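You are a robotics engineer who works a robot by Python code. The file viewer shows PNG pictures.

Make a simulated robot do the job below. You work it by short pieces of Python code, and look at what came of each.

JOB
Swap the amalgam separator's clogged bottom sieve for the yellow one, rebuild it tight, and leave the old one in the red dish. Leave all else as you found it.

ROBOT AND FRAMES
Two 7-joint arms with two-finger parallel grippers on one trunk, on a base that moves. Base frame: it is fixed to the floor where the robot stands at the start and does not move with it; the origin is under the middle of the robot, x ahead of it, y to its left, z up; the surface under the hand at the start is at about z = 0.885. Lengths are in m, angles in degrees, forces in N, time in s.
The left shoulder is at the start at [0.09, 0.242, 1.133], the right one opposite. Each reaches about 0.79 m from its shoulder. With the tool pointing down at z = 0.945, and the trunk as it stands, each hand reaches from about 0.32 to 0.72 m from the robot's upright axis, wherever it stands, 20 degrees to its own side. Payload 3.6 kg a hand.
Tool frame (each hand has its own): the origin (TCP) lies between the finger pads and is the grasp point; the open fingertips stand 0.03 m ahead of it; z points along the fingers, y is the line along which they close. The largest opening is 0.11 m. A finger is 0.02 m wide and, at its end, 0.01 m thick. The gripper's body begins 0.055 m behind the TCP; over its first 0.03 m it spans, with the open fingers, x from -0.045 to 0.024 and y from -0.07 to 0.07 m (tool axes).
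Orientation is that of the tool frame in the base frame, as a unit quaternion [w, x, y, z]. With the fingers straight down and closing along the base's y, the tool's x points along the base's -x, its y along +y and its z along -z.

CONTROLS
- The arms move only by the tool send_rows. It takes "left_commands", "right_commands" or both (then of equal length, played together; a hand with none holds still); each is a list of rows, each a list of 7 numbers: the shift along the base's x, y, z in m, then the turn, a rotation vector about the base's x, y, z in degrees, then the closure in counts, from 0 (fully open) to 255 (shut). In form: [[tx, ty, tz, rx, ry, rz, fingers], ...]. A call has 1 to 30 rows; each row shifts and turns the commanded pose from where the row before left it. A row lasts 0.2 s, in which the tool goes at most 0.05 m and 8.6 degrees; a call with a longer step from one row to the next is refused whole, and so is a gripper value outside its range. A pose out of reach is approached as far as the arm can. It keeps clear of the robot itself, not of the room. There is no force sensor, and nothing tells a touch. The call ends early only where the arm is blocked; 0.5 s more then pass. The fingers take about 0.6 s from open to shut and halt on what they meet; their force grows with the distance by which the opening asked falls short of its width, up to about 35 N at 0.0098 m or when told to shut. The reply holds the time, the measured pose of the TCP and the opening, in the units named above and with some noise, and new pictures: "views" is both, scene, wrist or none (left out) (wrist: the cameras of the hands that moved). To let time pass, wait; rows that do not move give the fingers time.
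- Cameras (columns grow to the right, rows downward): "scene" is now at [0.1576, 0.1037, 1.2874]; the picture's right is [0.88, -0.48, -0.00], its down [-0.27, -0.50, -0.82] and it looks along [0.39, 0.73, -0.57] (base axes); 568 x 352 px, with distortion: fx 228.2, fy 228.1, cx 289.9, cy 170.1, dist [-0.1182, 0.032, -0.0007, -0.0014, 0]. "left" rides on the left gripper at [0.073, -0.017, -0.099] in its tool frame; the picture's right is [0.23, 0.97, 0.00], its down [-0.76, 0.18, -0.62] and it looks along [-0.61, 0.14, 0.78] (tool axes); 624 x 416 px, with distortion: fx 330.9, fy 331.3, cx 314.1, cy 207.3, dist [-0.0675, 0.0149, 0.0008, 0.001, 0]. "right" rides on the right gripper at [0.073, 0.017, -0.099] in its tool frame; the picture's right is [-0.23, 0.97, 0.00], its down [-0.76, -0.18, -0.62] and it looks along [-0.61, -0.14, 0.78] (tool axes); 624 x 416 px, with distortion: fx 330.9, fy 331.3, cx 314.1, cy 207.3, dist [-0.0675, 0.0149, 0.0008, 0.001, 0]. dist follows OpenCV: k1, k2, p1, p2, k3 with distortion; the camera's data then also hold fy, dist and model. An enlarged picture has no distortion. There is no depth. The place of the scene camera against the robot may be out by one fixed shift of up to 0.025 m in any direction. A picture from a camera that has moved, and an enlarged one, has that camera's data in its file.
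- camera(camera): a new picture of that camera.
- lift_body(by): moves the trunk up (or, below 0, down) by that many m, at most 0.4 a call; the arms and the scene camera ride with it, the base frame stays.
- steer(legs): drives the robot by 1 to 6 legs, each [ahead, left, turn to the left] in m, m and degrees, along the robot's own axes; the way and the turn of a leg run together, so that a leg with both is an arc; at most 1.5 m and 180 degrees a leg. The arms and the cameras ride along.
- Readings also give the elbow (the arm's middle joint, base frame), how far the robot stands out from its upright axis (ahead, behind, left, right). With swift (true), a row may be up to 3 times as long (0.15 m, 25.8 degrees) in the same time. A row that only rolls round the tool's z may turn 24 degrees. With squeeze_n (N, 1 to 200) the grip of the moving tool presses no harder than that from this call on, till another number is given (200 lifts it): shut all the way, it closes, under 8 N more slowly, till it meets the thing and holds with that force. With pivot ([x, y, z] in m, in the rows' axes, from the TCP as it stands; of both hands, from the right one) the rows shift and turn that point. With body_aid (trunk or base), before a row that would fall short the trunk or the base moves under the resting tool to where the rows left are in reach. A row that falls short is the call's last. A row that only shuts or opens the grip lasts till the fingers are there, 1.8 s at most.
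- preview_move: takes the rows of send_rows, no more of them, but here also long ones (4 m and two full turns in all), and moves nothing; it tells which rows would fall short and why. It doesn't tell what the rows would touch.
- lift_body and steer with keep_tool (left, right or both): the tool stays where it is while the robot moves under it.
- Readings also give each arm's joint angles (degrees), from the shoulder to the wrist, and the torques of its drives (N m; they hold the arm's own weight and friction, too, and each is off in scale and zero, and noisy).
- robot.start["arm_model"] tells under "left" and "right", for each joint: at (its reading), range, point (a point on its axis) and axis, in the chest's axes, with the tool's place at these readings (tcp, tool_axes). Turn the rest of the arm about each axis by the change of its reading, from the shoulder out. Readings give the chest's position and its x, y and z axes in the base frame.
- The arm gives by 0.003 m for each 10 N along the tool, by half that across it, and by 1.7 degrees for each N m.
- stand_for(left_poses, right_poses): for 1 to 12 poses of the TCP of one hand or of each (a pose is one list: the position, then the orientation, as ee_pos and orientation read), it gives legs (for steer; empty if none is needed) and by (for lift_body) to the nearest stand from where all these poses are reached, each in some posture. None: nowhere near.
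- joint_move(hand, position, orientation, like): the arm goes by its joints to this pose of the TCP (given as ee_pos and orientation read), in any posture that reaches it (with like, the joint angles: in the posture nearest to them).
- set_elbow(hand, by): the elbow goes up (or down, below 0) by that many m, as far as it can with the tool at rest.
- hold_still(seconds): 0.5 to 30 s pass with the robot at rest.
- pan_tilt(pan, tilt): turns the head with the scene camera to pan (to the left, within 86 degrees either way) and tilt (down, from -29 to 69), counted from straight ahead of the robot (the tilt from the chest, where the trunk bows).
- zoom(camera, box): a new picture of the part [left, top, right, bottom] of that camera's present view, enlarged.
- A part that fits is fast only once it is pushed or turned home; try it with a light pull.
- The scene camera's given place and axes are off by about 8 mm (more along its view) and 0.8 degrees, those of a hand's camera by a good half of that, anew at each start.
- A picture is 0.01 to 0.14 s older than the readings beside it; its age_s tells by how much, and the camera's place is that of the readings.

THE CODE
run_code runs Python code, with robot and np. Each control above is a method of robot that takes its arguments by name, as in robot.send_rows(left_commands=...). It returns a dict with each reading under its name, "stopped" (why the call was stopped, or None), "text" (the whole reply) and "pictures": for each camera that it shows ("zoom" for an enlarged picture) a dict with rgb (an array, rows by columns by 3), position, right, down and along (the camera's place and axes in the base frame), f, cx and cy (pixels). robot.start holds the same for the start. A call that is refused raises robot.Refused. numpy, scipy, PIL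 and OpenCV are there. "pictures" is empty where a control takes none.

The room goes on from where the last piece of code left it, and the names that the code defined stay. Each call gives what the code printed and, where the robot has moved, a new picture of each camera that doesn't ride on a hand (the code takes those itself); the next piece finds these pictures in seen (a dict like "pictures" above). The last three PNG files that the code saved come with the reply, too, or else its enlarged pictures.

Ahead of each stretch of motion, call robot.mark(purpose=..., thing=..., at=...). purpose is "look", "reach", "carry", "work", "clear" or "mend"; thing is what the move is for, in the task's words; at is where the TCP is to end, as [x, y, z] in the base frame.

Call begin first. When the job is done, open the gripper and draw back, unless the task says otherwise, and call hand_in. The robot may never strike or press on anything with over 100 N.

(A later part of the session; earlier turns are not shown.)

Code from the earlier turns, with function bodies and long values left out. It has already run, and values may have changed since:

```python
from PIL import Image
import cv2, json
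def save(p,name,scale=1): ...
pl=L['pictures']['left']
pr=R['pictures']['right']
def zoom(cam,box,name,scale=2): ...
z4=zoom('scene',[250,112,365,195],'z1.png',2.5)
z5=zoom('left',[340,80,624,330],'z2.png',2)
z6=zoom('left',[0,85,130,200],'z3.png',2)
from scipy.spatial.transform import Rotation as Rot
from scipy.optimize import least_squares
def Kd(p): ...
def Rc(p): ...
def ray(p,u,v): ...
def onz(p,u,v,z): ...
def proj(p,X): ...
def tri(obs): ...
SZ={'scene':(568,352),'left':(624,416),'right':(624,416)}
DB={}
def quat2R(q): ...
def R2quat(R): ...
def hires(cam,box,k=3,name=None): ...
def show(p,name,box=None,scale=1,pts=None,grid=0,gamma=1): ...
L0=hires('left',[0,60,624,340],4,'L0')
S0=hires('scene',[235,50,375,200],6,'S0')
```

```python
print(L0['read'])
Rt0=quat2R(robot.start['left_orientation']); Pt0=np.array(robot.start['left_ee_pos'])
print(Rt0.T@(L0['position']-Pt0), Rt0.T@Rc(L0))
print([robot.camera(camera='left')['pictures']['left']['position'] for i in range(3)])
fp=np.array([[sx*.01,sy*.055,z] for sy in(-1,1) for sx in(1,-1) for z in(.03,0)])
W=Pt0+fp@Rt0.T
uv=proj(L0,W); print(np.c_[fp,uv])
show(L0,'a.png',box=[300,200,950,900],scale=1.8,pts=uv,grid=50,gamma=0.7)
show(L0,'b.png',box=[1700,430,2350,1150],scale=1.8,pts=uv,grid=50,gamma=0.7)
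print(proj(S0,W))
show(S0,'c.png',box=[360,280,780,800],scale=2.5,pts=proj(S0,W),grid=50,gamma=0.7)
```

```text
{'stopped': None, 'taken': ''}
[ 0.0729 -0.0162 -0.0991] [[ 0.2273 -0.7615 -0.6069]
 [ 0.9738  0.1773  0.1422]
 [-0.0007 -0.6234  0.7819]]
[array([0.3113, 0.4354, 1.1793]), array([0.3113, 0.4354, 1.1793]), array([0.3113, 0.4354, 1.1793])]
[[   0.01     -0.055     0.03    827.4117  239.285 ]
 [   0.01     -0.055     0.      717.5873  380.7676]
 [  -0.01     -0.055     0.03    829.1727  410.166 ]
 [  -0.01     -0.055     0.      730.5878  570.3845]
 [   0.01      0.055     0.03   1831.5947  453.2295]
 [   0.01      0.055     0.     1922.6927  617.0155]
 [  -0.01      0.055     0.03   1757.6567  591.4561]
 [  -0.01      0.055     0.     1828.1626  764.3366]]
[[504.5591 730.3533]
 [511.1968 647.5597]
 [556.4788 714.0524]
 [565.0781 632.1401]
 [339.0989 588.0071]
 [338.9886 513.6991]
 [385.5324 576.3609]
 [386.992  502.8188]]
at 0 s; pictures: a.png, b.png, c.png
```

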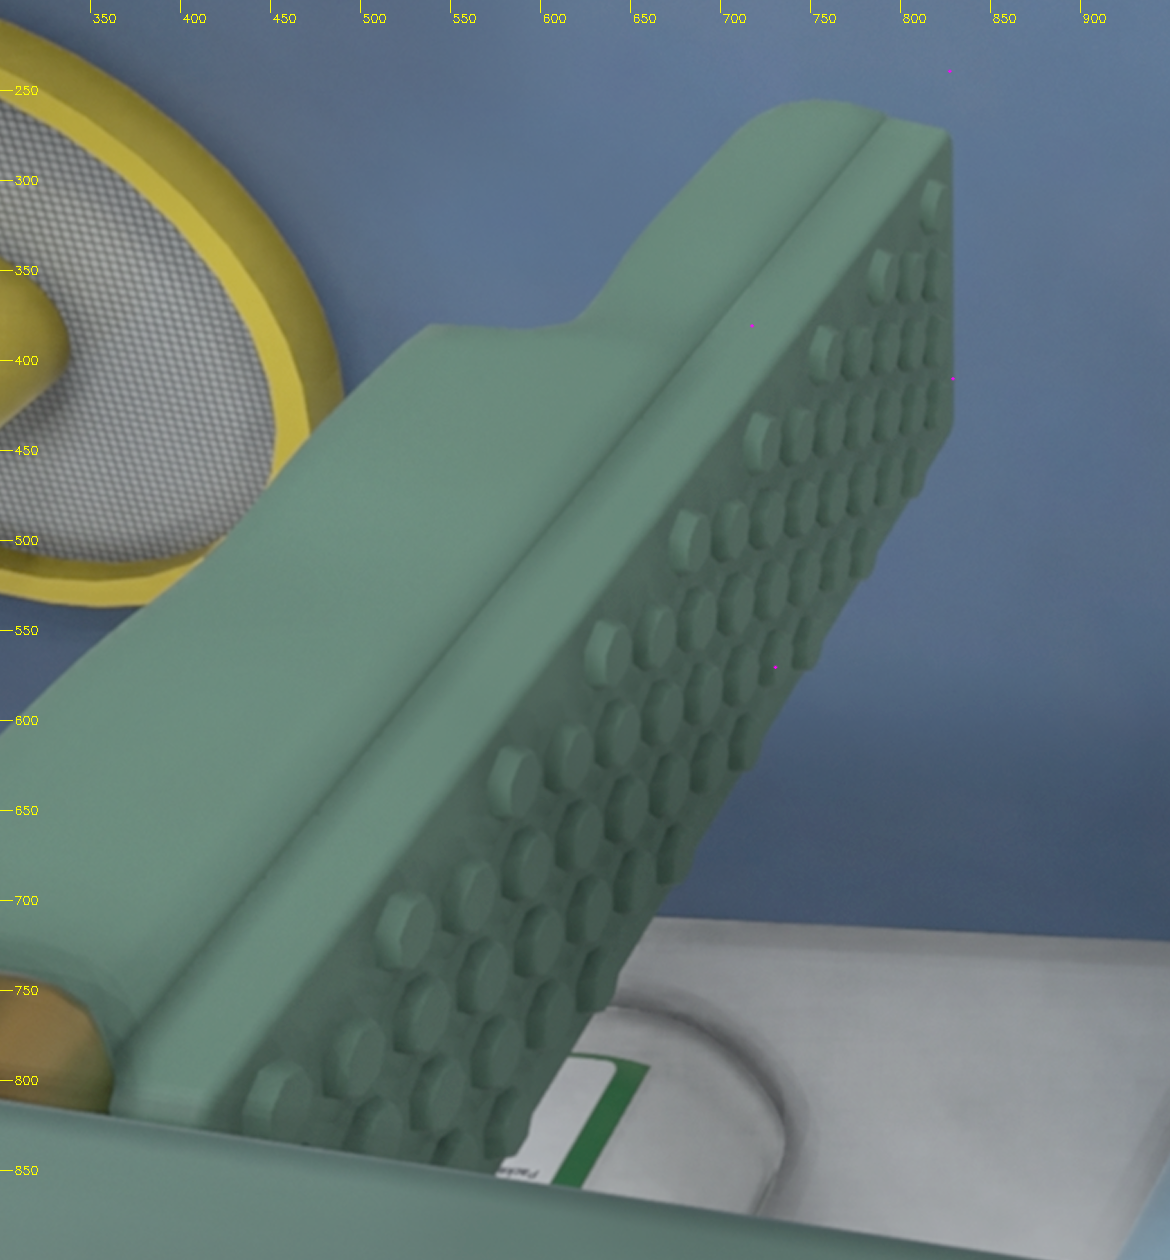

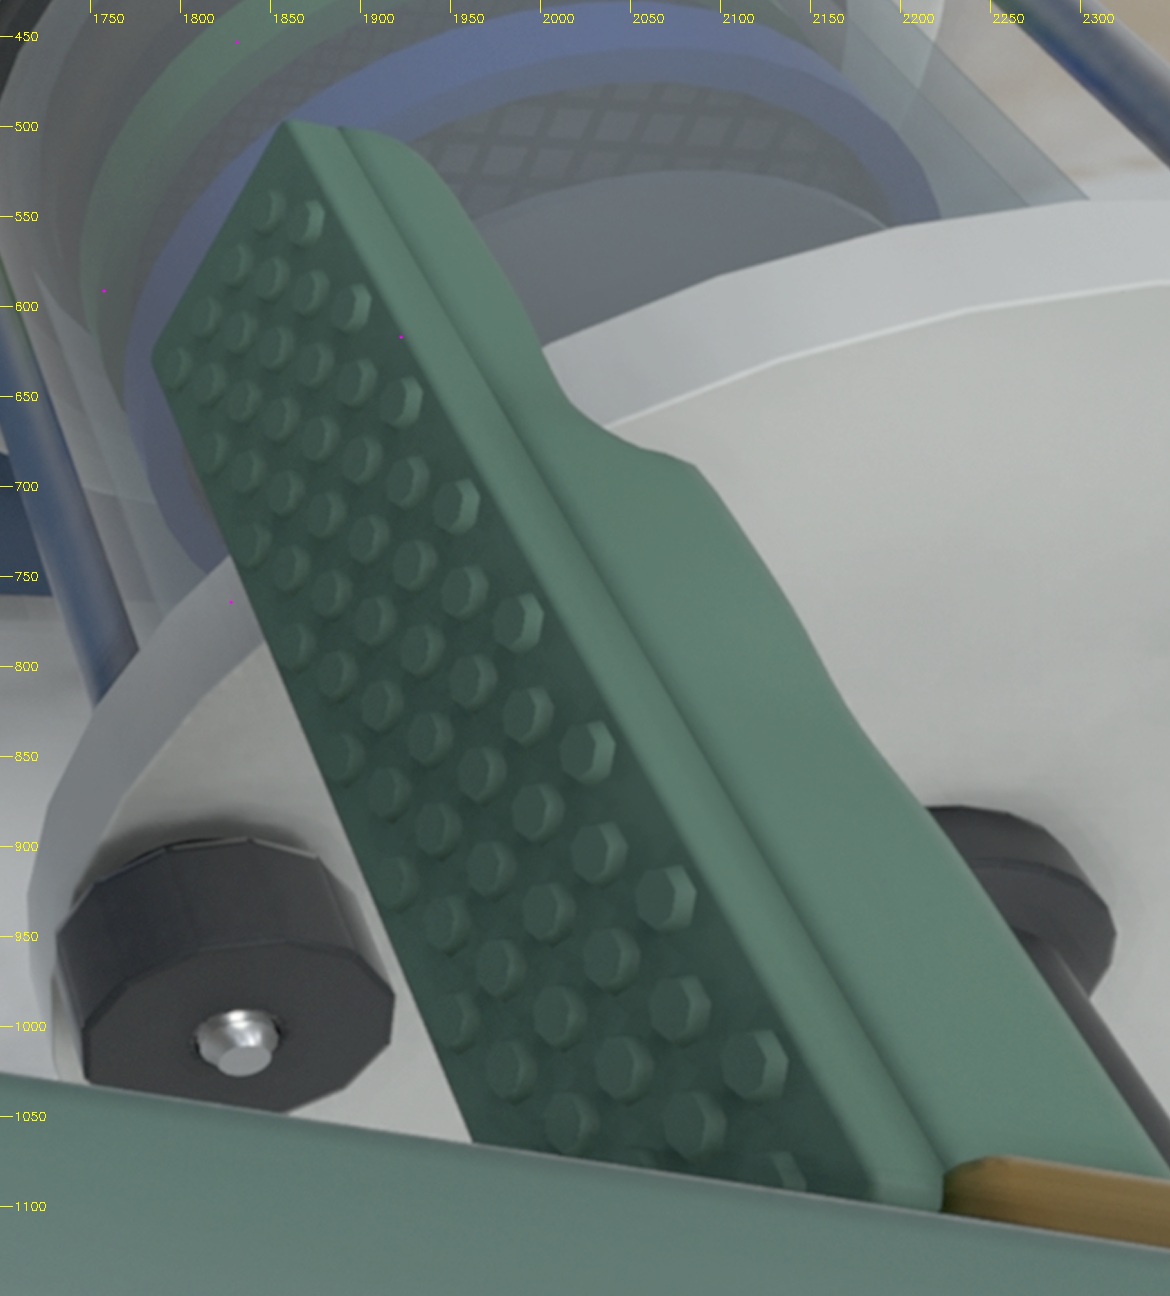

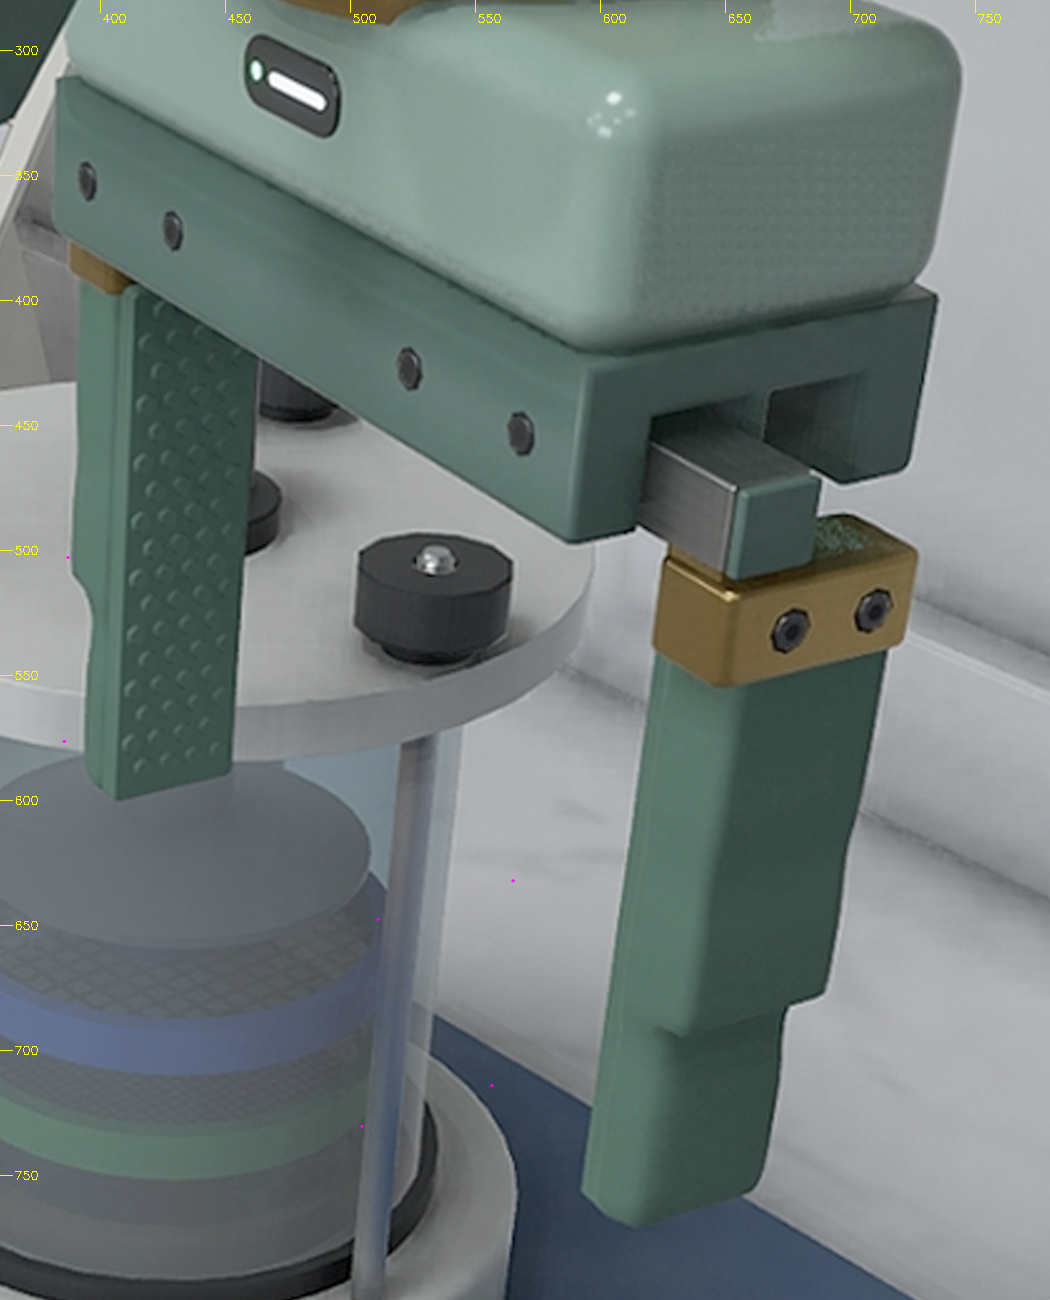

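```python
A=lambda x,y:(300+x/1.8,200+y/1.8); B=lambda x,y:(1700+x/1.8,430+y/1.8)
dim=[]
rows={0:[(267,211),(233,264),(203,316),(175,368)],1:[(305,222),(270,277),(237,330),(207,383)],2:[(309,292),(273,347),(240,401),(209,453)],3:[(350,308),(313,364),(279,418),(245,471)],5:[(400,402),(361,460),(324,514),(289,568)],7:[(455,506),(414,566),(372,620),(335,675)],9:[(515,623),(472,683),(428,740),(388,795)],11:[(583,753),(535,811),(487,868),(443,923)],13:[(660,900),(608,959),(557,1016),(510,1070)],15:[(748,1065),(690,1124)]}
for r,l in rows.items():
    for i,q in enumerate(l): dim.append((1,r,2*i+(1 if r%2==0 else 0),B(*q)))
for r,q in zip(range(0,18,2),[(934,205),(883,278),(826,353),(765,443),(693,541),(612,654),(519,782),(411,931),(283,1103)]): dim.append((-1,r,0,A(*q)))
for r,q in zip(range(3,17,2),[(913,472),(866,552),(810,643),(745,740),(676,855),(597,980),(507,1122)]): dim.append((-1,r,7,A(*q)))
cor=[(-1,1,A(950,130)),(-1,-1,A(954,428)),(1,1,B(285,119)),(1,-1,B(151,352))]
Cn=np.array([0.073,-0.017,-0.099])
def ortho(M): U,S,V=np.linalg.svd(M); return U@V
Rn=ortho(Rt0.T@Rc(L0))
def pin(p,Rcam,C,X):
    c=(np.atleast_2d(X)-C)@Rcam; return np.c_[p['cx']+p['f']*c[:,0]/c[:,2],p['cy']+p['f']*c[:,1]/c[:,2]]
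def fres(x):
    Rm=Rot.from_rotvec(x[:3]).as_matrix()@Rn; C=Cn+x[3:6]
    z0,dz,dx,h,w=x[6:11]
    X=[[(3.5-c)*dx,s*0.055,z0-r*dz] for s,r,c,q in dim]+[[sx*w,s*(0.055+h),0.03] for s,sx,q in cor]
    return (pin(L0,Rm,C,np.array(X))-np.array([d[3] for d in dim]+[c[2] for c in cor]))
sol=least_squares(lambda x:np.r_[fres(x).ravel(),x[:3]/0.01,x[3:6]/0.004],[0,0,0,0,0,0,0.027,0.0037,0.0022,0.0005,0.01],x_scale=0.001,loss='soft_l1')
print(np.degrees(sol.x[:3]),sol.x[3:]*1000); print(np.round(fres(sol.x),1).T)
```

```text
[ 0.3474  0.0569 -0.2386] [ 0.7252 -0.7072  4.6599 25.8576  4.1811  2.0714  0.4786  9.5443]
[[ -0.6   1.2   1.4   1.   -1.3   0.2   1.2   1.1  -0.7   1.1   1.8   2.   -1.2   0.    0.3   1.3  -1.4  -0.5   0.1   0.3  -1.4  -1.1   0.7   0.5
   -0.6  -1.2  -0.2  -0.5  -0.2  -0.3   0.7   0.7   0.1  -0.5  -0.3  -1.    0.2  -0.3   2.3   2.2   2.3   0.8   0.9   0.6   0.4   0.4   1.2 -25.6
  -30.3 -33.4 -35.7 -40.7 -46.1 -52.7   1.4  -0.1   0.6   0.4]
 [  0.3   0.4   0.   -1.2   1.1   0.9   0.7  -0.4   0.8   0.3  -0.6  -1.5   0.6   0.5   0.3  -0.4   0.6  -0.1   0.2  -0.6   0.7  -0.7   0.   -1.
    0.1  -0.9  -1.5  -2.3   0.    0.5   0.   -0.7  -0.2  -0.2  -0.7  -0.9   0.7   0.5  -0.9  -2.3  -0.4  -1.6  -1.1  -1.4  -1.   -0.9   0.4  42.8
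   48.1  53.1  61.4  67.7  78.1  90.8   0.6  -1.   -0.7   1.4]]
at 0 s; pictures: none, as the robot has not moved
```

```python
dim=[(s,r-2,c,q) if (s==-1 and c==7) else (s,r,c,q) for s,r,c,q in dim]
sol=least_squares(lambda x:np.r_[fres(x).ravel(),x[:3]/0.01,x[3:6]/0.004],sol.x,x_scale=0.001,loss='soft_l1')
print(np.degrees(sol.x[:3]),sol.x[3:]*1000, np.sqrt((fres(sol.x)**2).mean()))
FX=sol.x.copy()
CAL={'R':Rot.from_rotvec(FX[:3]).as_matrix()@Rn,'C':Cn+FX[3:6]}
Cn0=Rt0.T@(L0['position']-Pt0)
print(Cn0)
# arm model
AM=robot.start['arm_model']['left']
def fk(q,AM=AM):
    T=np.eye(4);pts=[]
    for i in range(7):
        a=np.array(AM['axis'][i]);a=a/np.linalg.norm(a);p=np.array(AM['point'][i])
        pts.append(T[:3,:3]@p+T[:3,3])
        R=Rot.from_rotvec(a*np.radians(q[i]-AM['at'][i])).as_matrix();M=np.eye(4);M[:3,:3]=R;M[:3,3]=p-R@p;T=T@M
    return T[:3,:3]@np.array(AM['tcp'])+T[:3,3],T[:3,:3]@ortho(np.array(AM['tool_axes']).T),pts
CP=np.array(robot.start['chest position']);CR=ortho(np.array(robot.start['chest axes']).T)
p,R,pts=fk(AM['at']);print(CP+CR@p,CR@R,[CP+CR@x for x in pts])
show(L0,'a.png',box=[1480,100,2659,1150],scale=1.2,grid=50,gamma=0.8)
show(S0,'b.png',box=[240,420,620,900],scale=2.8,grid=50,gamma=0.8)
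```

```text
[ 0.2796  0.0432 -0.2174] [ 0.7521 -0.7441  4.7233 25.7077  4.1746  2.0923  0.4706  9.548 ] 0.818249404849747
[ 0.0729 -0.0162 -0.0991]
[0.3832 0.4508 1.0797] [[-1.      0.0004  0.0005]
 [ 0.0004  1.      0.0009]
 [-0.0005  0.0009 -1.    ]] [array([0.0898, 0.173 , 1.1328]), array([0.0898, 0.2411, 1.1328]), array([0.179 , 0.2143, 1.1414]), array([0.3941, 0.1781, 1.1727]), array([0.4099, 0.2666, 1.2081]), array([0.3832, 0.4506, 1.2696]), array([0.3832, 0.4506, 1.2146])]
at 0 s; pictures: a.png, b.png
```

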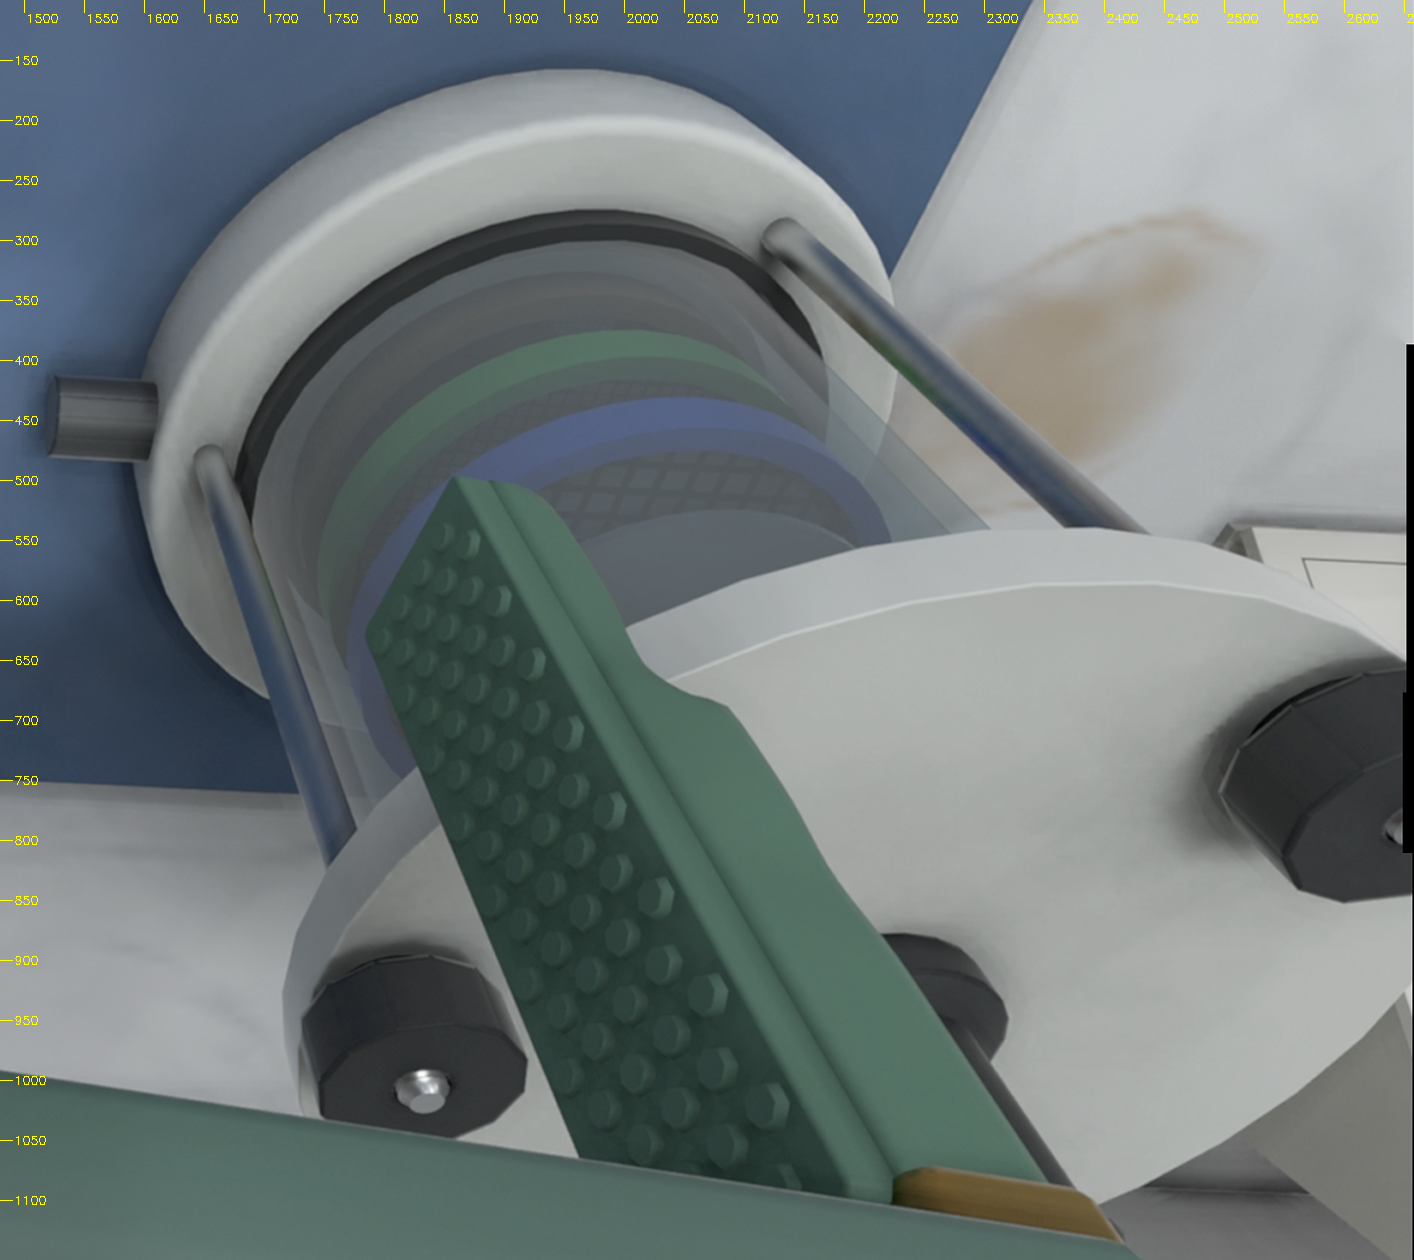

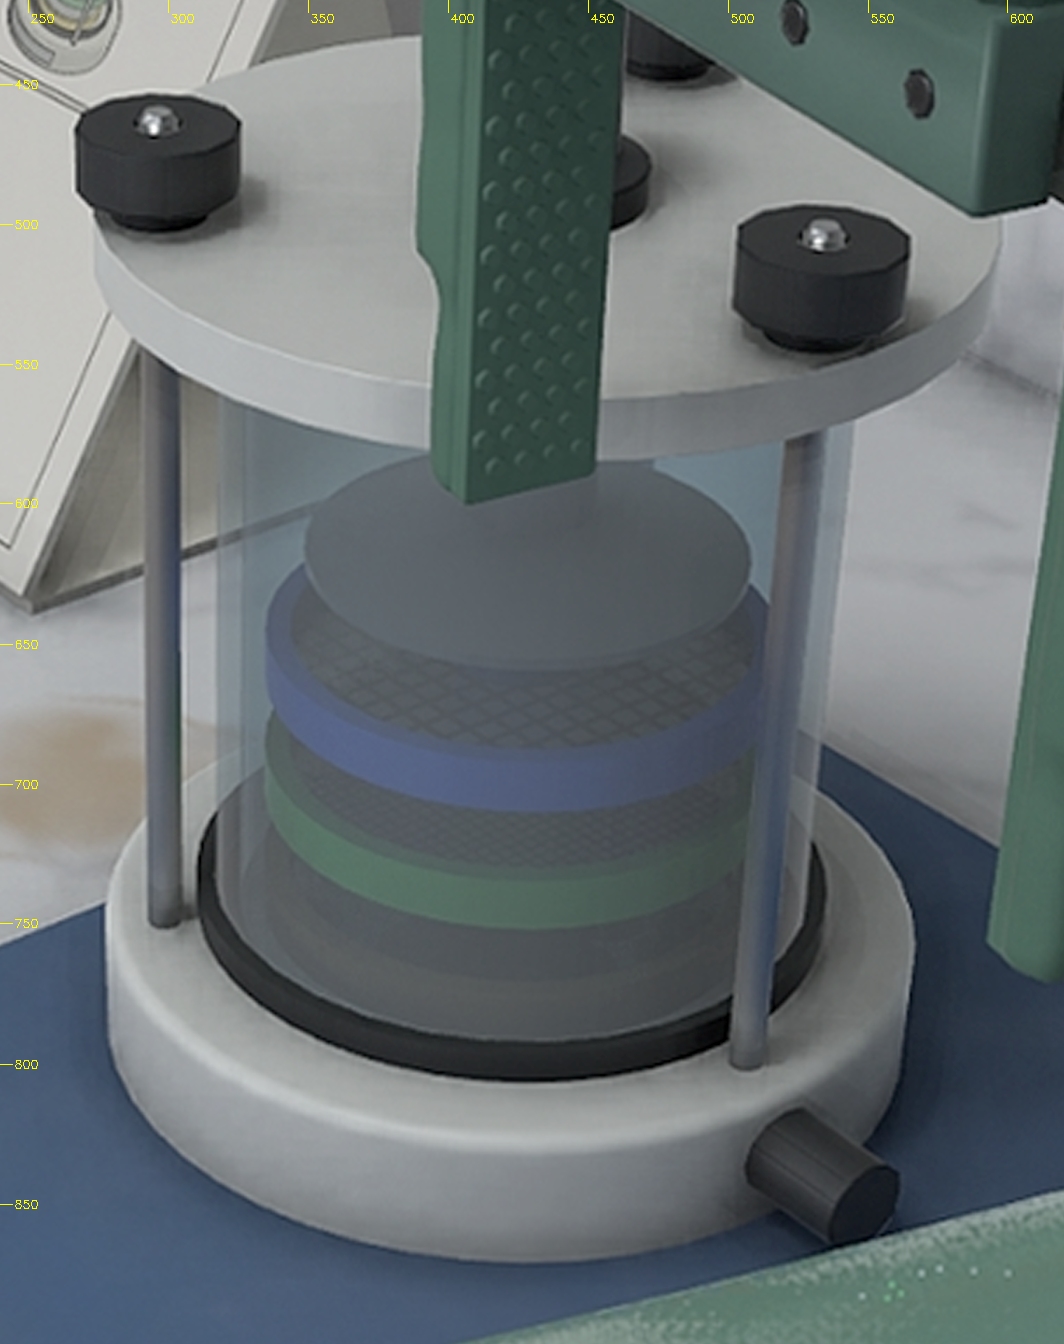

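```python
def toolpose(p):
    "tool pose implied by the picture's nominal camera data"
    Rt=ortho(Rc(p))@Rn.T; return np.array(p['position'])-Rt@Cn0,Rt
def fixL(p,cal=None):
    cal=cal or CAL
    P,Rt=toolpose(p); q=dict(p); Rw=Rt@cal['R']; q['position']=P+Rt@cal['C']; q['right'],q['down'],q['along']=Rw.T; return q
def fixS(p,x):
    q=dict(p); R0=ortho(Rc(p)); Rw=R0@Rot.from_rotvec(x[:3]).as_matrix(); q['position']=np.array(p['position'])+R0@x[3:6]; q['right'],q['down'],q['along']=Rw.T; return q
a=lambda x,y:(1480+x/1.2,100+y/1.2); b=lambda x,y:(240+x/2.8,420+y/2.8); c_=lambda x,y:(360+x/2.5,280+y/2.5)
Lc=fixL(L0); plc=fixL(pl); z5c=fixL(z5)
pairs=[((Lc,)+B(245,1058),b(824,228)),((z5c,1220/2,549/2),b(157,114)),((Lc,)+a(785,238),b(165,918)),((Lc,)+a(209,462),b(747,1060)),((Lc,)+a(55,417),b(868,1206)),((Lc,)+a(1232,525),b(32,610)),
 ((plc,143/2,591/2),c_(520,434)),((plc,400/2,632/2),c_(409,368)),((plc,946/2,703/2),c_(173,230)),((plc,1126/2,723/2),c_(88,180))]
kn=[([0.0095,0.0555,0.03],c_(117,800)),([-0.0095,0.0555,0.03],c_(232,772))]+[([(3.5-cc)*FX[8],0.055,FX[6]],c_(*q)) for cc,q in zip((1,3,5,7),[(141,767),(167,761),(193,755),(219,749)])]
def res(x):
    S=fixS(S0,x); r=[];P=[]
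    for o,s in pairs:
        X,_=tri([o,(S,)+s]); r+=list(proj(S,X)[0]-s); P.append(X)
    for X,s in kn: r+=list(proj(S,Pt0+Rt0@X)[0]-s)
    P=np.array(P); T=(P[6:]-Pt0)@Rt0
    r+=list((P[0,:2]-P[3,:2])/0.0005)+list((P[1,:2]-P[2,:2])/0.0005)+[(P[0,2]-P[1,2])/0.0005,(P[2,2]-P[3,2])/0.0005]
    r+=list((T[:,0]-T[:,0].mean())/0.0003)+list((T[:,2]-T[:,2].mean())/0.0003)+[(T[0,1]+T[3,1])/0.0003,(T[1,1]+T[2,1])/0.0003]
    return np.r_[r,x[:3]/0.014,x[3:]/0.02],P,T
s2=least_squares(lambda x:res(x)[0],np.zeros(6),x_scale=0.001,loss='soft_l1')
r,P,T=res(s2.x); SX=s2.x.copy()
print(np.degrees(SX[:3]),SX[3:]*1000,Rc(S0)@SX[3:]*1000);print(np.round(r,1));print(P);print(T)
print(np.linalg.norm(P[0]-P[1])/np.sqrt(3))
```

```text
[ 0.3148 -0.1701 -0.9973] [-21.1562  -4.4341  25.412 ] [ -7.4636  30.7046 -10.7022]
[ 0.4 -0.4  0.1  0.  -0.2 -0.   0.5 -0.2 -0.9  0.3 -0.3 -0.1  0.3 -0.6  0.2 -0.4  0.2 -0.3  0.1 -0.3 -0.8 -0.5 -1.2 -0.2  1.2 -0.   0.9  0.   0.6
  0.   0.2  0.1 -2.8 -1.2 -3.  -4.8  0.7 -2.1  0.4  0.3  0.2 -0.9  0.3 -0.1 -0.3  0.1  0.3 -1.3  0.4 -0.2 -1.2 -1.1 -0.2  1.3]
[[0.45   0.5384 1.0611]
 [0.385  0.6166 1.0607]
 [0.3865 0.619  0.9164]
 [0.4514 0.539  0.9174]
 [0.4558 0.5107 0.9057]
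 [0.4314 0.7731 0.8877]
 [0.3608 0.4058 1.1434]
 [0.3608 0.4264 1.1435]
 [0.3609 0.4764 1.1436]
 [0.3612 0.4975 1.1435]]
[[ 0.0234 -0.0458 -0.0632]
 [ 0.0234 -0.0252 -0.0633]
 [ 0.0233  0.0248 -0.0634]
 [ 0.023   0.0459 -0.0633]]
0.05869884339287801
at 0 s; pictures: none, as the robot has not moved
```

```python
Rdown=quat2R([0,0,1,0])
def Ryaw(a): return Rot.from_euler('z',a,degrees=True).as_matrix()@Rdown
RNG=np.array(AM['range'])
def ik(P,R,q0,cp=CP,cr=CR,w=1e-4,fixq3=None):
    def f(q):
        p,Rr,_=fk(q); r=[(cp+cr@p-P)*10,Rot.from_matrix((cr@Rr)@R.T).as_rotvec(),(q-q0)*w*0.1]
        if fixq3 is not None: r.append([(q[2]-fixq3)*0.01])
        return np.concatenate(r)
    s=least_squares(f,np.clip(q0,RNG[:,0]+.1,RNG[:,1]-.1),bounds=(RNG[:,0],RNG[:,1]))
    return s.x,np.linalg.norm(s.fun[:6])
key={'nutC':[0.4855,0.634,1.07],'nutA':[0.385,0.617,1.07],'tubeUp':[0.44,0.597,1.22],'bottom':[0.44,0.597,0.96],'park':[0.42,0.38,0.92],'dish':[0.5,0.067,0.93],'yellow':[0.5,0.22,0.92]}
for shift in([0,0,0],[0,0,0.1],[-0.02,0.12,0.1]):
  print(shift)
  for n,P in key.items():
    for q3 in (-60,-90):
        q,e=ik(np.array(P),Ryaw(0),np.array([70,50,q3,60,-90,110,0.]),cp=CP+shift,fixq3=q3)
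        print(' ',n,q3,np.round(q),round(e,4),np.round(CP+shift+CR@fk(q)[2][3],3))
print(robot.stand_for(left_poses=[P+[0,0,1,0] for P in key.values()])['text'])
print(robot.preview_move(left_commands=[[0,0,0.08,0,0,0,0],[0.1,0.18,0,0,0,0,0],[0,0,-0.09,0,0,0,0],[-0.045,-0.035,0.16,0,0,0,0]])['text'])
```

```text
[0, 0, 0]
  nutC -60 [ 104.   68.  -63.   52. -164.  144.  104.] 0.0495 [0.232 0.52  1.153]
  nutC -90 [ 119.   66.  -90.   48. -147.  136.  110.] 0.0 [0.234 0.515 1.179]
  nutA -60 [  96.   88.  -60.   81. -158.  152.  109.] 0.0 [0.128 0.552 1.144]
  nutA -90 [ 125.   88.  -90.   81. -154.  149.  111.] 0.0 [0.126 0.552 1.148]
  tubeUp -60 [ 134.   74.  -77.   66. -164.  158.  103.] 0.321 [0.183 0.533 1.199]
  tubeUp -90 [ 149.   67. -102.   57. -164.  164.   94.] 0.1523 [0.195 0.517 1.237]
  bottom -60 [  78.   82.  -60.   79. -134.  119.  136.] 0.0 [0.156 0.547 1.12 ]
  bottom -90 [ 104.   83.  -90.   79. -128.  114.  139.] 0.0 [0.155 0.548 1.136]
  park -60 [  69.   74.  -57.  115. -138.  123.  172.] 0.1015 [0.192 0.534 1.087]
  park -90 [  95.   76.  -86.  112. -124.  112.  172.] 0.181 [0.193 0.537 1.122]
  dish -60 [  81.   15.  -62.   85. -164.  150.  172.] 0.277 [0.382 0.299 1.036]
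  dish -90 [  86.   13.  -71.   81. -164.  153.  172.] 0.3026 [0.392 0.284 1.062]
  yellow -60 [  73.   39.  -55.  102. -164.  145.  172.] 0.0907 [0.324 0.421 1.027]
  yellow -90 [  83.   38.  -69.   98. -160.  145.  172.] 0.2105 [0.341 0.413 1.059]
[0, 0, 0.1]
  nutC -60 [  87.   70.  -60.   56. -148.  125.  119.] 0.0 [0.221 0.525 1.214]
  nutC -90 [ 105.   71.  -90.   56. -129.  115.  126.] 0.0 [0.217 0.527 1.241]
  nutA -60 [  75.   93.  -60.   86. -127.  114.  135.] 0.0 [0.103 0.554 1.242]
  nutA -90 [ 107.   93.  -90.   86. -130.  117.  134.] 0.0 [0.104 0.554 1.234]
  tubeUp -60 [ 109.   78.  -65.   73. -164.  156.  107.] 0.1149 [0.177 0.541 1.257]
  tubeUp -90 [ 128.   75.  -90.   68. -163.  159.  103.] 0.0 [0.188 0.535 1.282]
  bottom -60 [  63.   80.  -60.   77. -124.   97.  146.] 0.0 [0.159 0.545 1.197]
  bottom -90 [  88.   82.  -90.   77. -116.   92.  148.] 0.0 [0.163 0.545 1.215]
  park -60 [  52.   68.  -53.  108. -141.  112.  172.] 0.164 [0.194 0.522 1.14 ]
  park -90 [  78.   72.  -85.  104. -121.   95.  172.] 0.2573 [0.203 0.53  1.187]
  dish -60 [  68.   14.  -60.   79. -164.  136.  172.] 0.3322 [0.357 0.292 1.077]
  dish -90 [  74.   11.  -70.   74. -164.  139.  172.] 0.3587 [0.372 0.275 1.101]
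  yellow -60 [  61.   37.  -54.   95. -164.  131.  172.] 0.154 [0.302 0.408 1.073]
  yellow -90 [  69.   35.  -66.   91. -163.  134.  172.] 0.2467 [0.325 0.399 1.098]
[-0.02, 0.12, 0.1]
  nutC -60 [  83.   69.  -60.   80. -144.  127.  143.] 0.0 [0.201 0.644 1.206]
  nutC -90 [ 105.   71.  -90.   80. -127.  115.  150.] 0.0 [0.197 0.647 1.241]
  nutA -60 [  77.   89.  -60.  106. -128.  117.  158.] 0.0 [0.102 0.673 1.234]
  nutA -90 [ 106.   89.  -90.  106. -127.  116.  158.] 0.0 [0.102 0.673 1.235]
  tubeUp -60 [ 106.   72.  -63.   90. -163.  164.  124.] 0.0646 [0.187 0.651 1.256]
  tubeUp -90 [ 127.   72.  -90.   88. -146.  153.  134.] 0.0 [0.183 0.648 1.287]
  bottom -60 [  64.   76.  -60.   96. -131.  102.  166.] 0.0 [0.159 0.657 1.183]
  bottom -90 [  89.   77.  -90.   96. -122.   93.  171.] 0.0 [0.164 0.659 1.212]
  park -60 [  52.   47.  -49.  109. -164.  134.  172.] 0.1804 [0.235 0.573 1.072]
  park -90 [  63.   46.  -63.  106. -164.  137.  172.] 0.2914 [0.263 0.567 1.097]
  dish -60 [  79.  -16.  -65.   36. -164.  128.  172.] 0.3376 [0.345 0.25  1.133]
  dish -90 [  87.  -23.  -85.   18. -138.  120.  172.] 0.3686 [0.337 0.212 1.165]
  yellow -60 [  68.   17.  -59.   78. -164.  132.  172.] 0.2688 [0.332 0.431 1.075]
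  yellow -90 [  73.   15.  -69.   74. -164.  135.  172.] 0.3055 [0.348 0.415 1.098]
legs: [[0.075, 0.075, 0.0]]
by: 0.0
every row is in reach
at 0 s; pictures: scene
```

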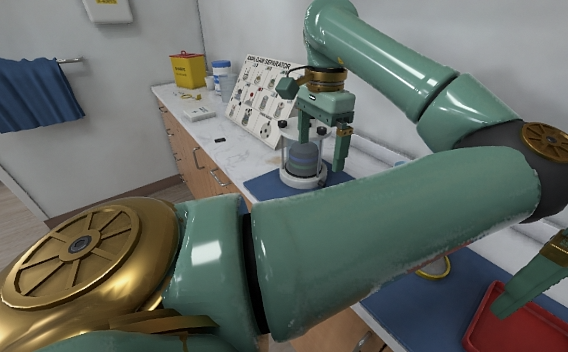

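```python
R0=hires('right',[0,60,624,340],3,'R0')
robot.mark(purpose='reach',thing='first lid nut of the amalgam separator',at=[0.385,0.617,1.08])
r=robot.lift_body(by=0.13); print(r['text'])
last=r
L1=hires('left',[60,60,624,340],4,'L1'); L1['read']=r
show(L1,'a.png',scale=0.6)
```

```text
t: 2.2
left_ee_pos: [0.386, 0.4515, 1.2086]
left_orientation: [0.001, 0.0, 1.0, -0.002]
left_finger_gap: 0.1101
left_joint angles: [97.4, -15.2, 67.5, 104.0, 22.9, 146.5, 30.2]
left_joint torques: [16.4, 0.5, -6.69, -1.73, -0.03, -0.17, 0.05]
left_elbow: [0.3553, 0.1875, 1.2921]
right_ee_pos: [0.323, 0.0558, 1.2638]
right_orientation: [0.032, 0.0, 0.999, 0.001]
right_finger_gap: 0.1102
right_joint angles: [132.9, 3.9, -91.5, 98.2, -88.6, 104.2, -120.0]
right_joint torques: [12.16, 3.55, 4.85, -3.91, 0.16, 0.06, -0.23]
right_elbow: [0.2943, -0.233, 1.4575]
trunk travel left (down, up): [-0.38, 0.383]
robot x, y, heading: [-0.0017, 0.0018, 0.0]
stands out: [0.44, 0.275, 0.522, 0.303]
chest position: [0.0326, 0.0001, 1.2652]
chest axes: [[0.9962, 0.0, -0.087], [0.0, 1.0, -0.0001], [0.087, 0.0001, 0.9962]]
head pan, tilt: [61.6, 34.4]
the right hand was carried 0.022 m aside
at 2 s; pictures: scene, a.png
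```

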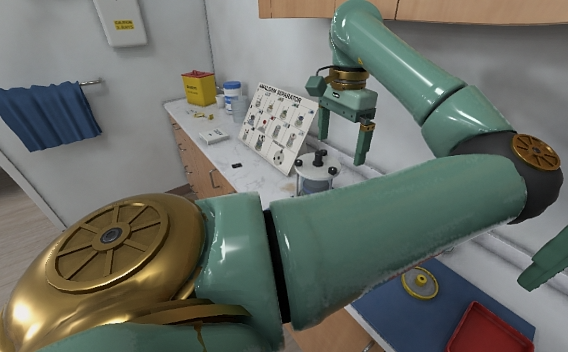

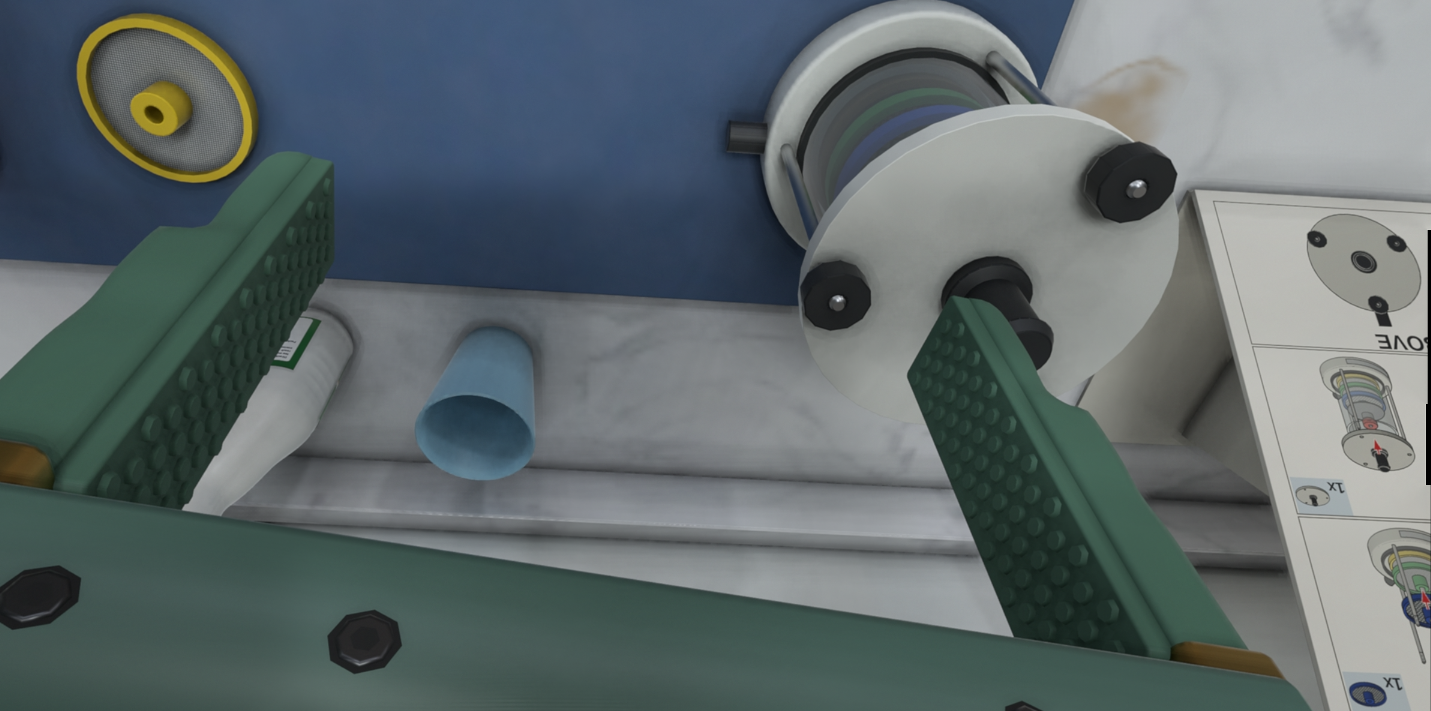

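```python
S1=hires('scene',[130,0,568,200],3,'S1'); show(S1,'a.png',grid=100,scale=1.0)
R1=hires('right',[0,0,624,340],2,'R1'); show(R1,'b.png',grid=100)
print(S1['rgb'].shape,{k:v for k,v in S1.items() if k not in('rgb','raw')})
```

```text
(666, 1471, 3) {'f': 684.5999999999999, 'cx': np.float64(528.9162490912598), 'cy': np.float64(564.4004684658795), 'cam': 'scene', 'position': array([0.1073, 0.1037, 1.419 ]), 'right': array([ 0.8798, -0.4754, -0.0009]), 'down': array([-0.2695, -0.4973, -0.8247]), 'along': array([ 0.3916,  0.7258, -0.5656]), 'read': {'stopped': None, 'taken': ''}}
at 2 s; pictures: a.png, b.png
```

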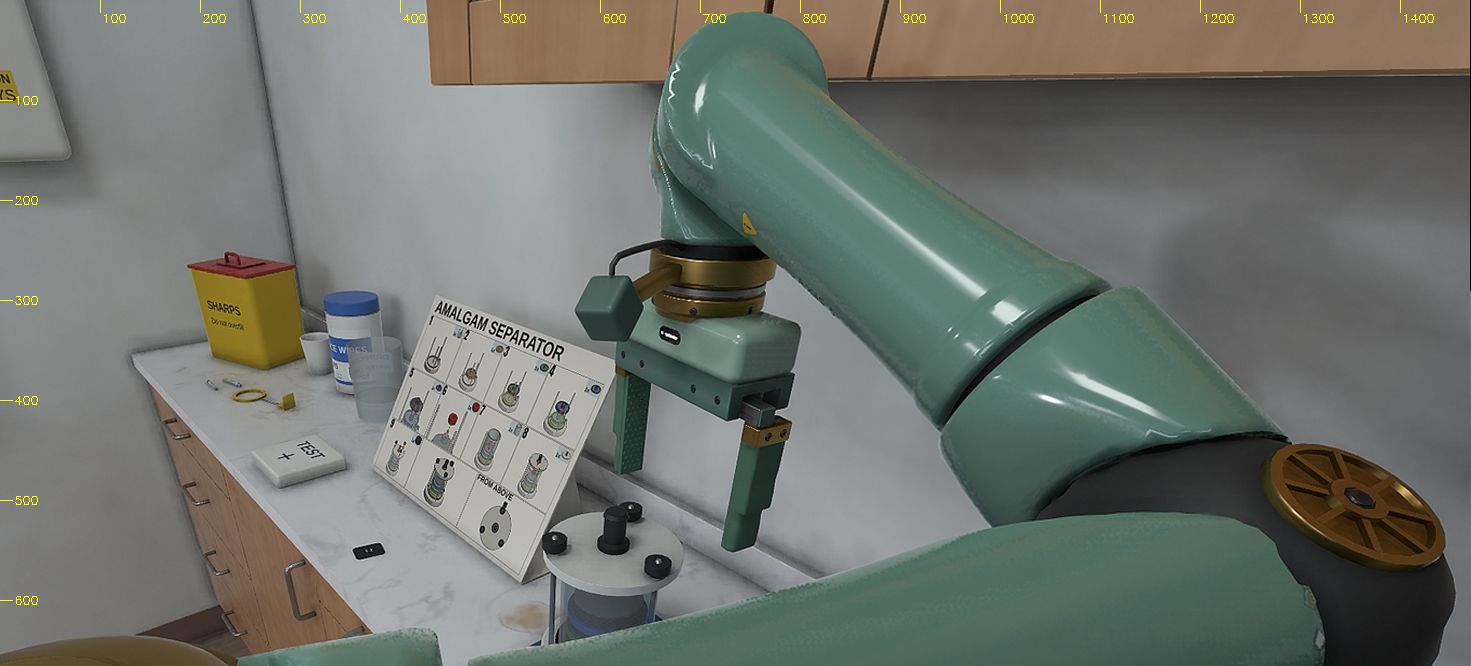

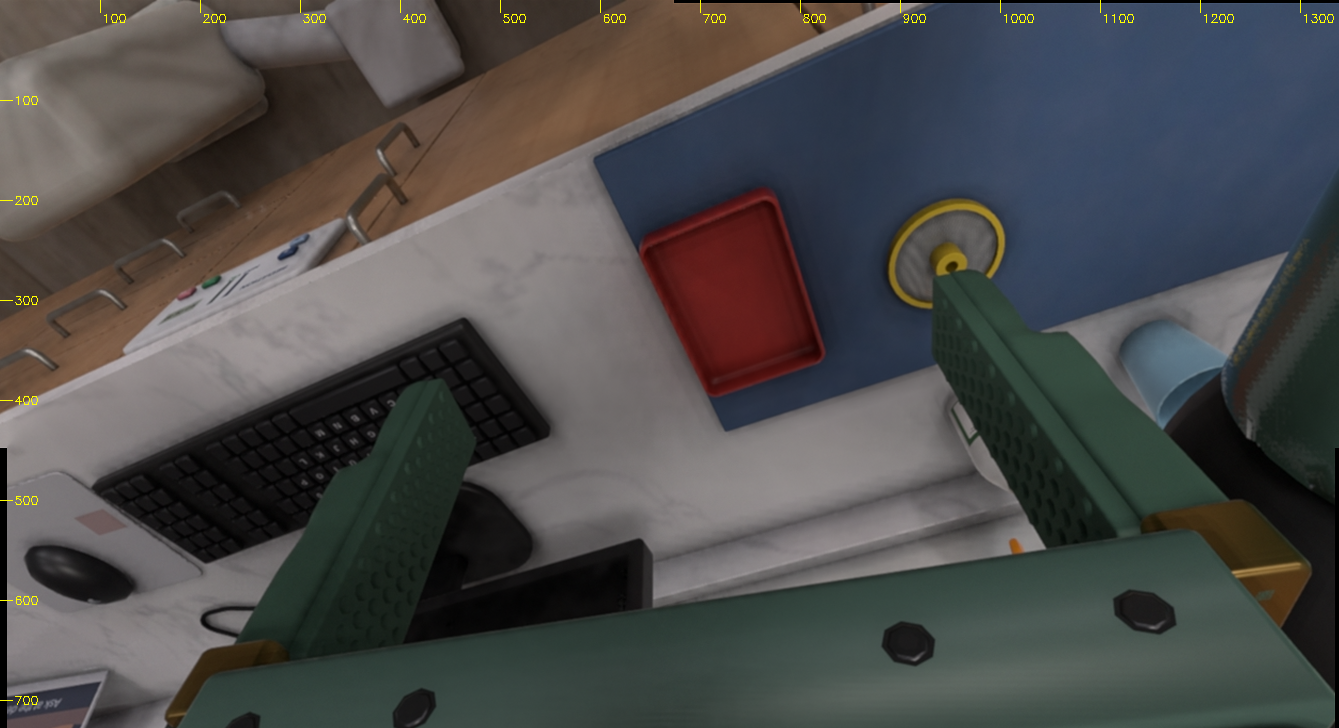

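```python
L1c=fixL(L1); S1c=fixS(S1,SX); S0c=fixS(S0,SX)
th=np.radians(9.3); U=np.array([np.cos(th),np.sin(th),0]); V=np.array([-np.sin(th),np.cos(th),0])
def uv_(X): return np.round([X@U,X@V,X[2]],3)
for n,x,y,z in [('splash foot',290,457,.885),('splash foot',940,490,.885),('mat far',330,279,.887),('mat far',790,305,.887),('cup',490,360,.885),('board corner',1193,191,.885)]:
    X=onz(L1c,x/.6,y/.6,z); print(n,X,uv_(X))
for n,x,y,z in [('counter corner',131,355,.885),('counter edge',372,632,.885),('board bl',373,468,.885),('board br',522,583,.885),('splash',600,480,.885)]:
    X=onz(S1c,x,y,z); print(n,X,uv_(X))
for x,y in [(432,84),(470,84),(870,80),(1470,75)]:
    o,d=ray(S1c,x,y); print([uv_(o+d*(u-o@U)/(d@U)) for u in(0.5,0.6,0.7)])
print(uv_(S1c['position']))
print('corner of room',[uv_(o+d*(u-o@U)/(d@U)) for o,d in [ray(S1c,290,240)] for u in(0.8,0.9)])
print('nipple top',tri([(S1c,616,512),(L1c,1030/.6,345/.6)]),'rodA',tri([(S1c,555,536),(L1c,1137/.6,190/.6)]),'rodB',tri([(S1c,657,560),(L1c,838/.6,304/.6)]))
print('rodA LL',tri([(z5c,1220/2,549/2),(L1c,1137.5/.6,190/.6)]),'rodB LL',tri([(Lc,)+B(245,1058),(L1c,838/.6,304/.6)]))
print('board top',tri([(S0c,104/1.3,47/1.3),(S1c,437,296)]))
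print('yellow hub',tri([(fixL(z6),438/2,512/2),(L1c,154/.6,114/.6)]))
```

```text
splash foot [0.7733 0.2733 0.885 ] [0.807 0.145 0.885]
splash foot [0.6909 0.7523 0.885 ] [0.803 0.631 0.885]
mat far [0.607  0.3041 0.887 ] [0.648 0.202 0.887]
mat far [0.5584 0.5841 0.887 ] [0.645 0.486 0.887]
cup [0.6479 0.4066 0.885 ] [0.705 0.297 0.885]
board corner [0.4332 0.7788 0.885 ] [0.553 0.699 0.885]
counter corner [0.0214 2.0516 0.885 ] [0.353 2.021 0.885]
counter edge [0.2316 0.7723 0.885 ] [0.353 0.725 0.885]
board bl [0.3622 1.1949 0.885 ] [0.551 1.121 0.885]
board br [0.4357 0.7808 0.885 ] [0.556 0.7   0.885]
splash [0.6867 0.9843 0.885 ] [0.837 0.86  0.885]
[array([0.5  , 0.765, 1.419]), array([0.6  , 0.936, 1.422]), array([0.7  , 1.106, 1.425])]
[array([0.5  , 0.703, 1.419]), array([0.6  , 0.857, 1.422]), array([0.7  , 1.011, 1.425])]
[array([0.5  , 0.344, 1.418]), array([0.6  , 0.404, 1.421]), array([0.7  , 0.463, 1.424])]
[array([0.5  , 0.149, 1.418]), array([0.6  , 0.157, 1.421]), array([0.7  , 0.165, 1.423])]
[0.12  0.117 1.408]
corner of room [array([0.8  , 2.049, 1.099]), array([0.9  , 2.333, 1.054])]
nipple top (array([0.4375, 0.5955, 1.0862]), [0.0015906022349742315, 0.0015906022349743314]) rodA (array([0.3849, 0.6145, 1.0634]), [0.0003606109629690115, 0.0003606109629690164]) rodB (array([0.4489, 0.5379, 1.0626]), [0.0006889135912294717, 0.0006889135912296684])
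rodA LL (array([0.3856, 0.6167, 1.0605]), [0.00044347650291102196, 0.00044347650291089803]) rodB LL (array([0.4503, 0.5384, 1.0611]), [0.0001363769651376937, 0.00013637696513773079])
board top (array([0.5   , 1.2036, 1.1507]), [0.0002252360653669285, 0.00022523606536706684])
yellow hub (array([0.508 , 0.2286, 0.9164]), [0.0005988630560628348, 0.0005988630560627706])
at 2 s; pictures: none, as the robot has not moved
```

```python
robot.mark(purpose='look',thing='separator, mat and the wall cabinets above them',at=last['left_ee_pos'])
r=robot.pan_tilt(pan=33,tilt=34); last=r
S2=hires('scene',[20,0,568,352],2.5,'S2'); show(S2,'a.png',grid=100)
print(S2['rgb'].shape,{k:v for k,v in S2.items() if k not in('rgb','raw')})
```

```text
(974, 1516, 3) {'f': 570.5, 'cx': np.float64(743.8064654358665), 'cy': np.float64(470.3337237215663), 'cam': 'scene', 'position': array([0.1494, 0.0647, 1.4199]), 'right': array([ 0.546 , -0.8378, -0.0002]), 'down': array([-0.4692, -0.3056, -0.8285]), 'along': array([ 0.6941,  0.4524, -0.5599]), 'read': {'stopped': None, 'taken': ''}}
at 3 s; pictures: scene, a.png
```

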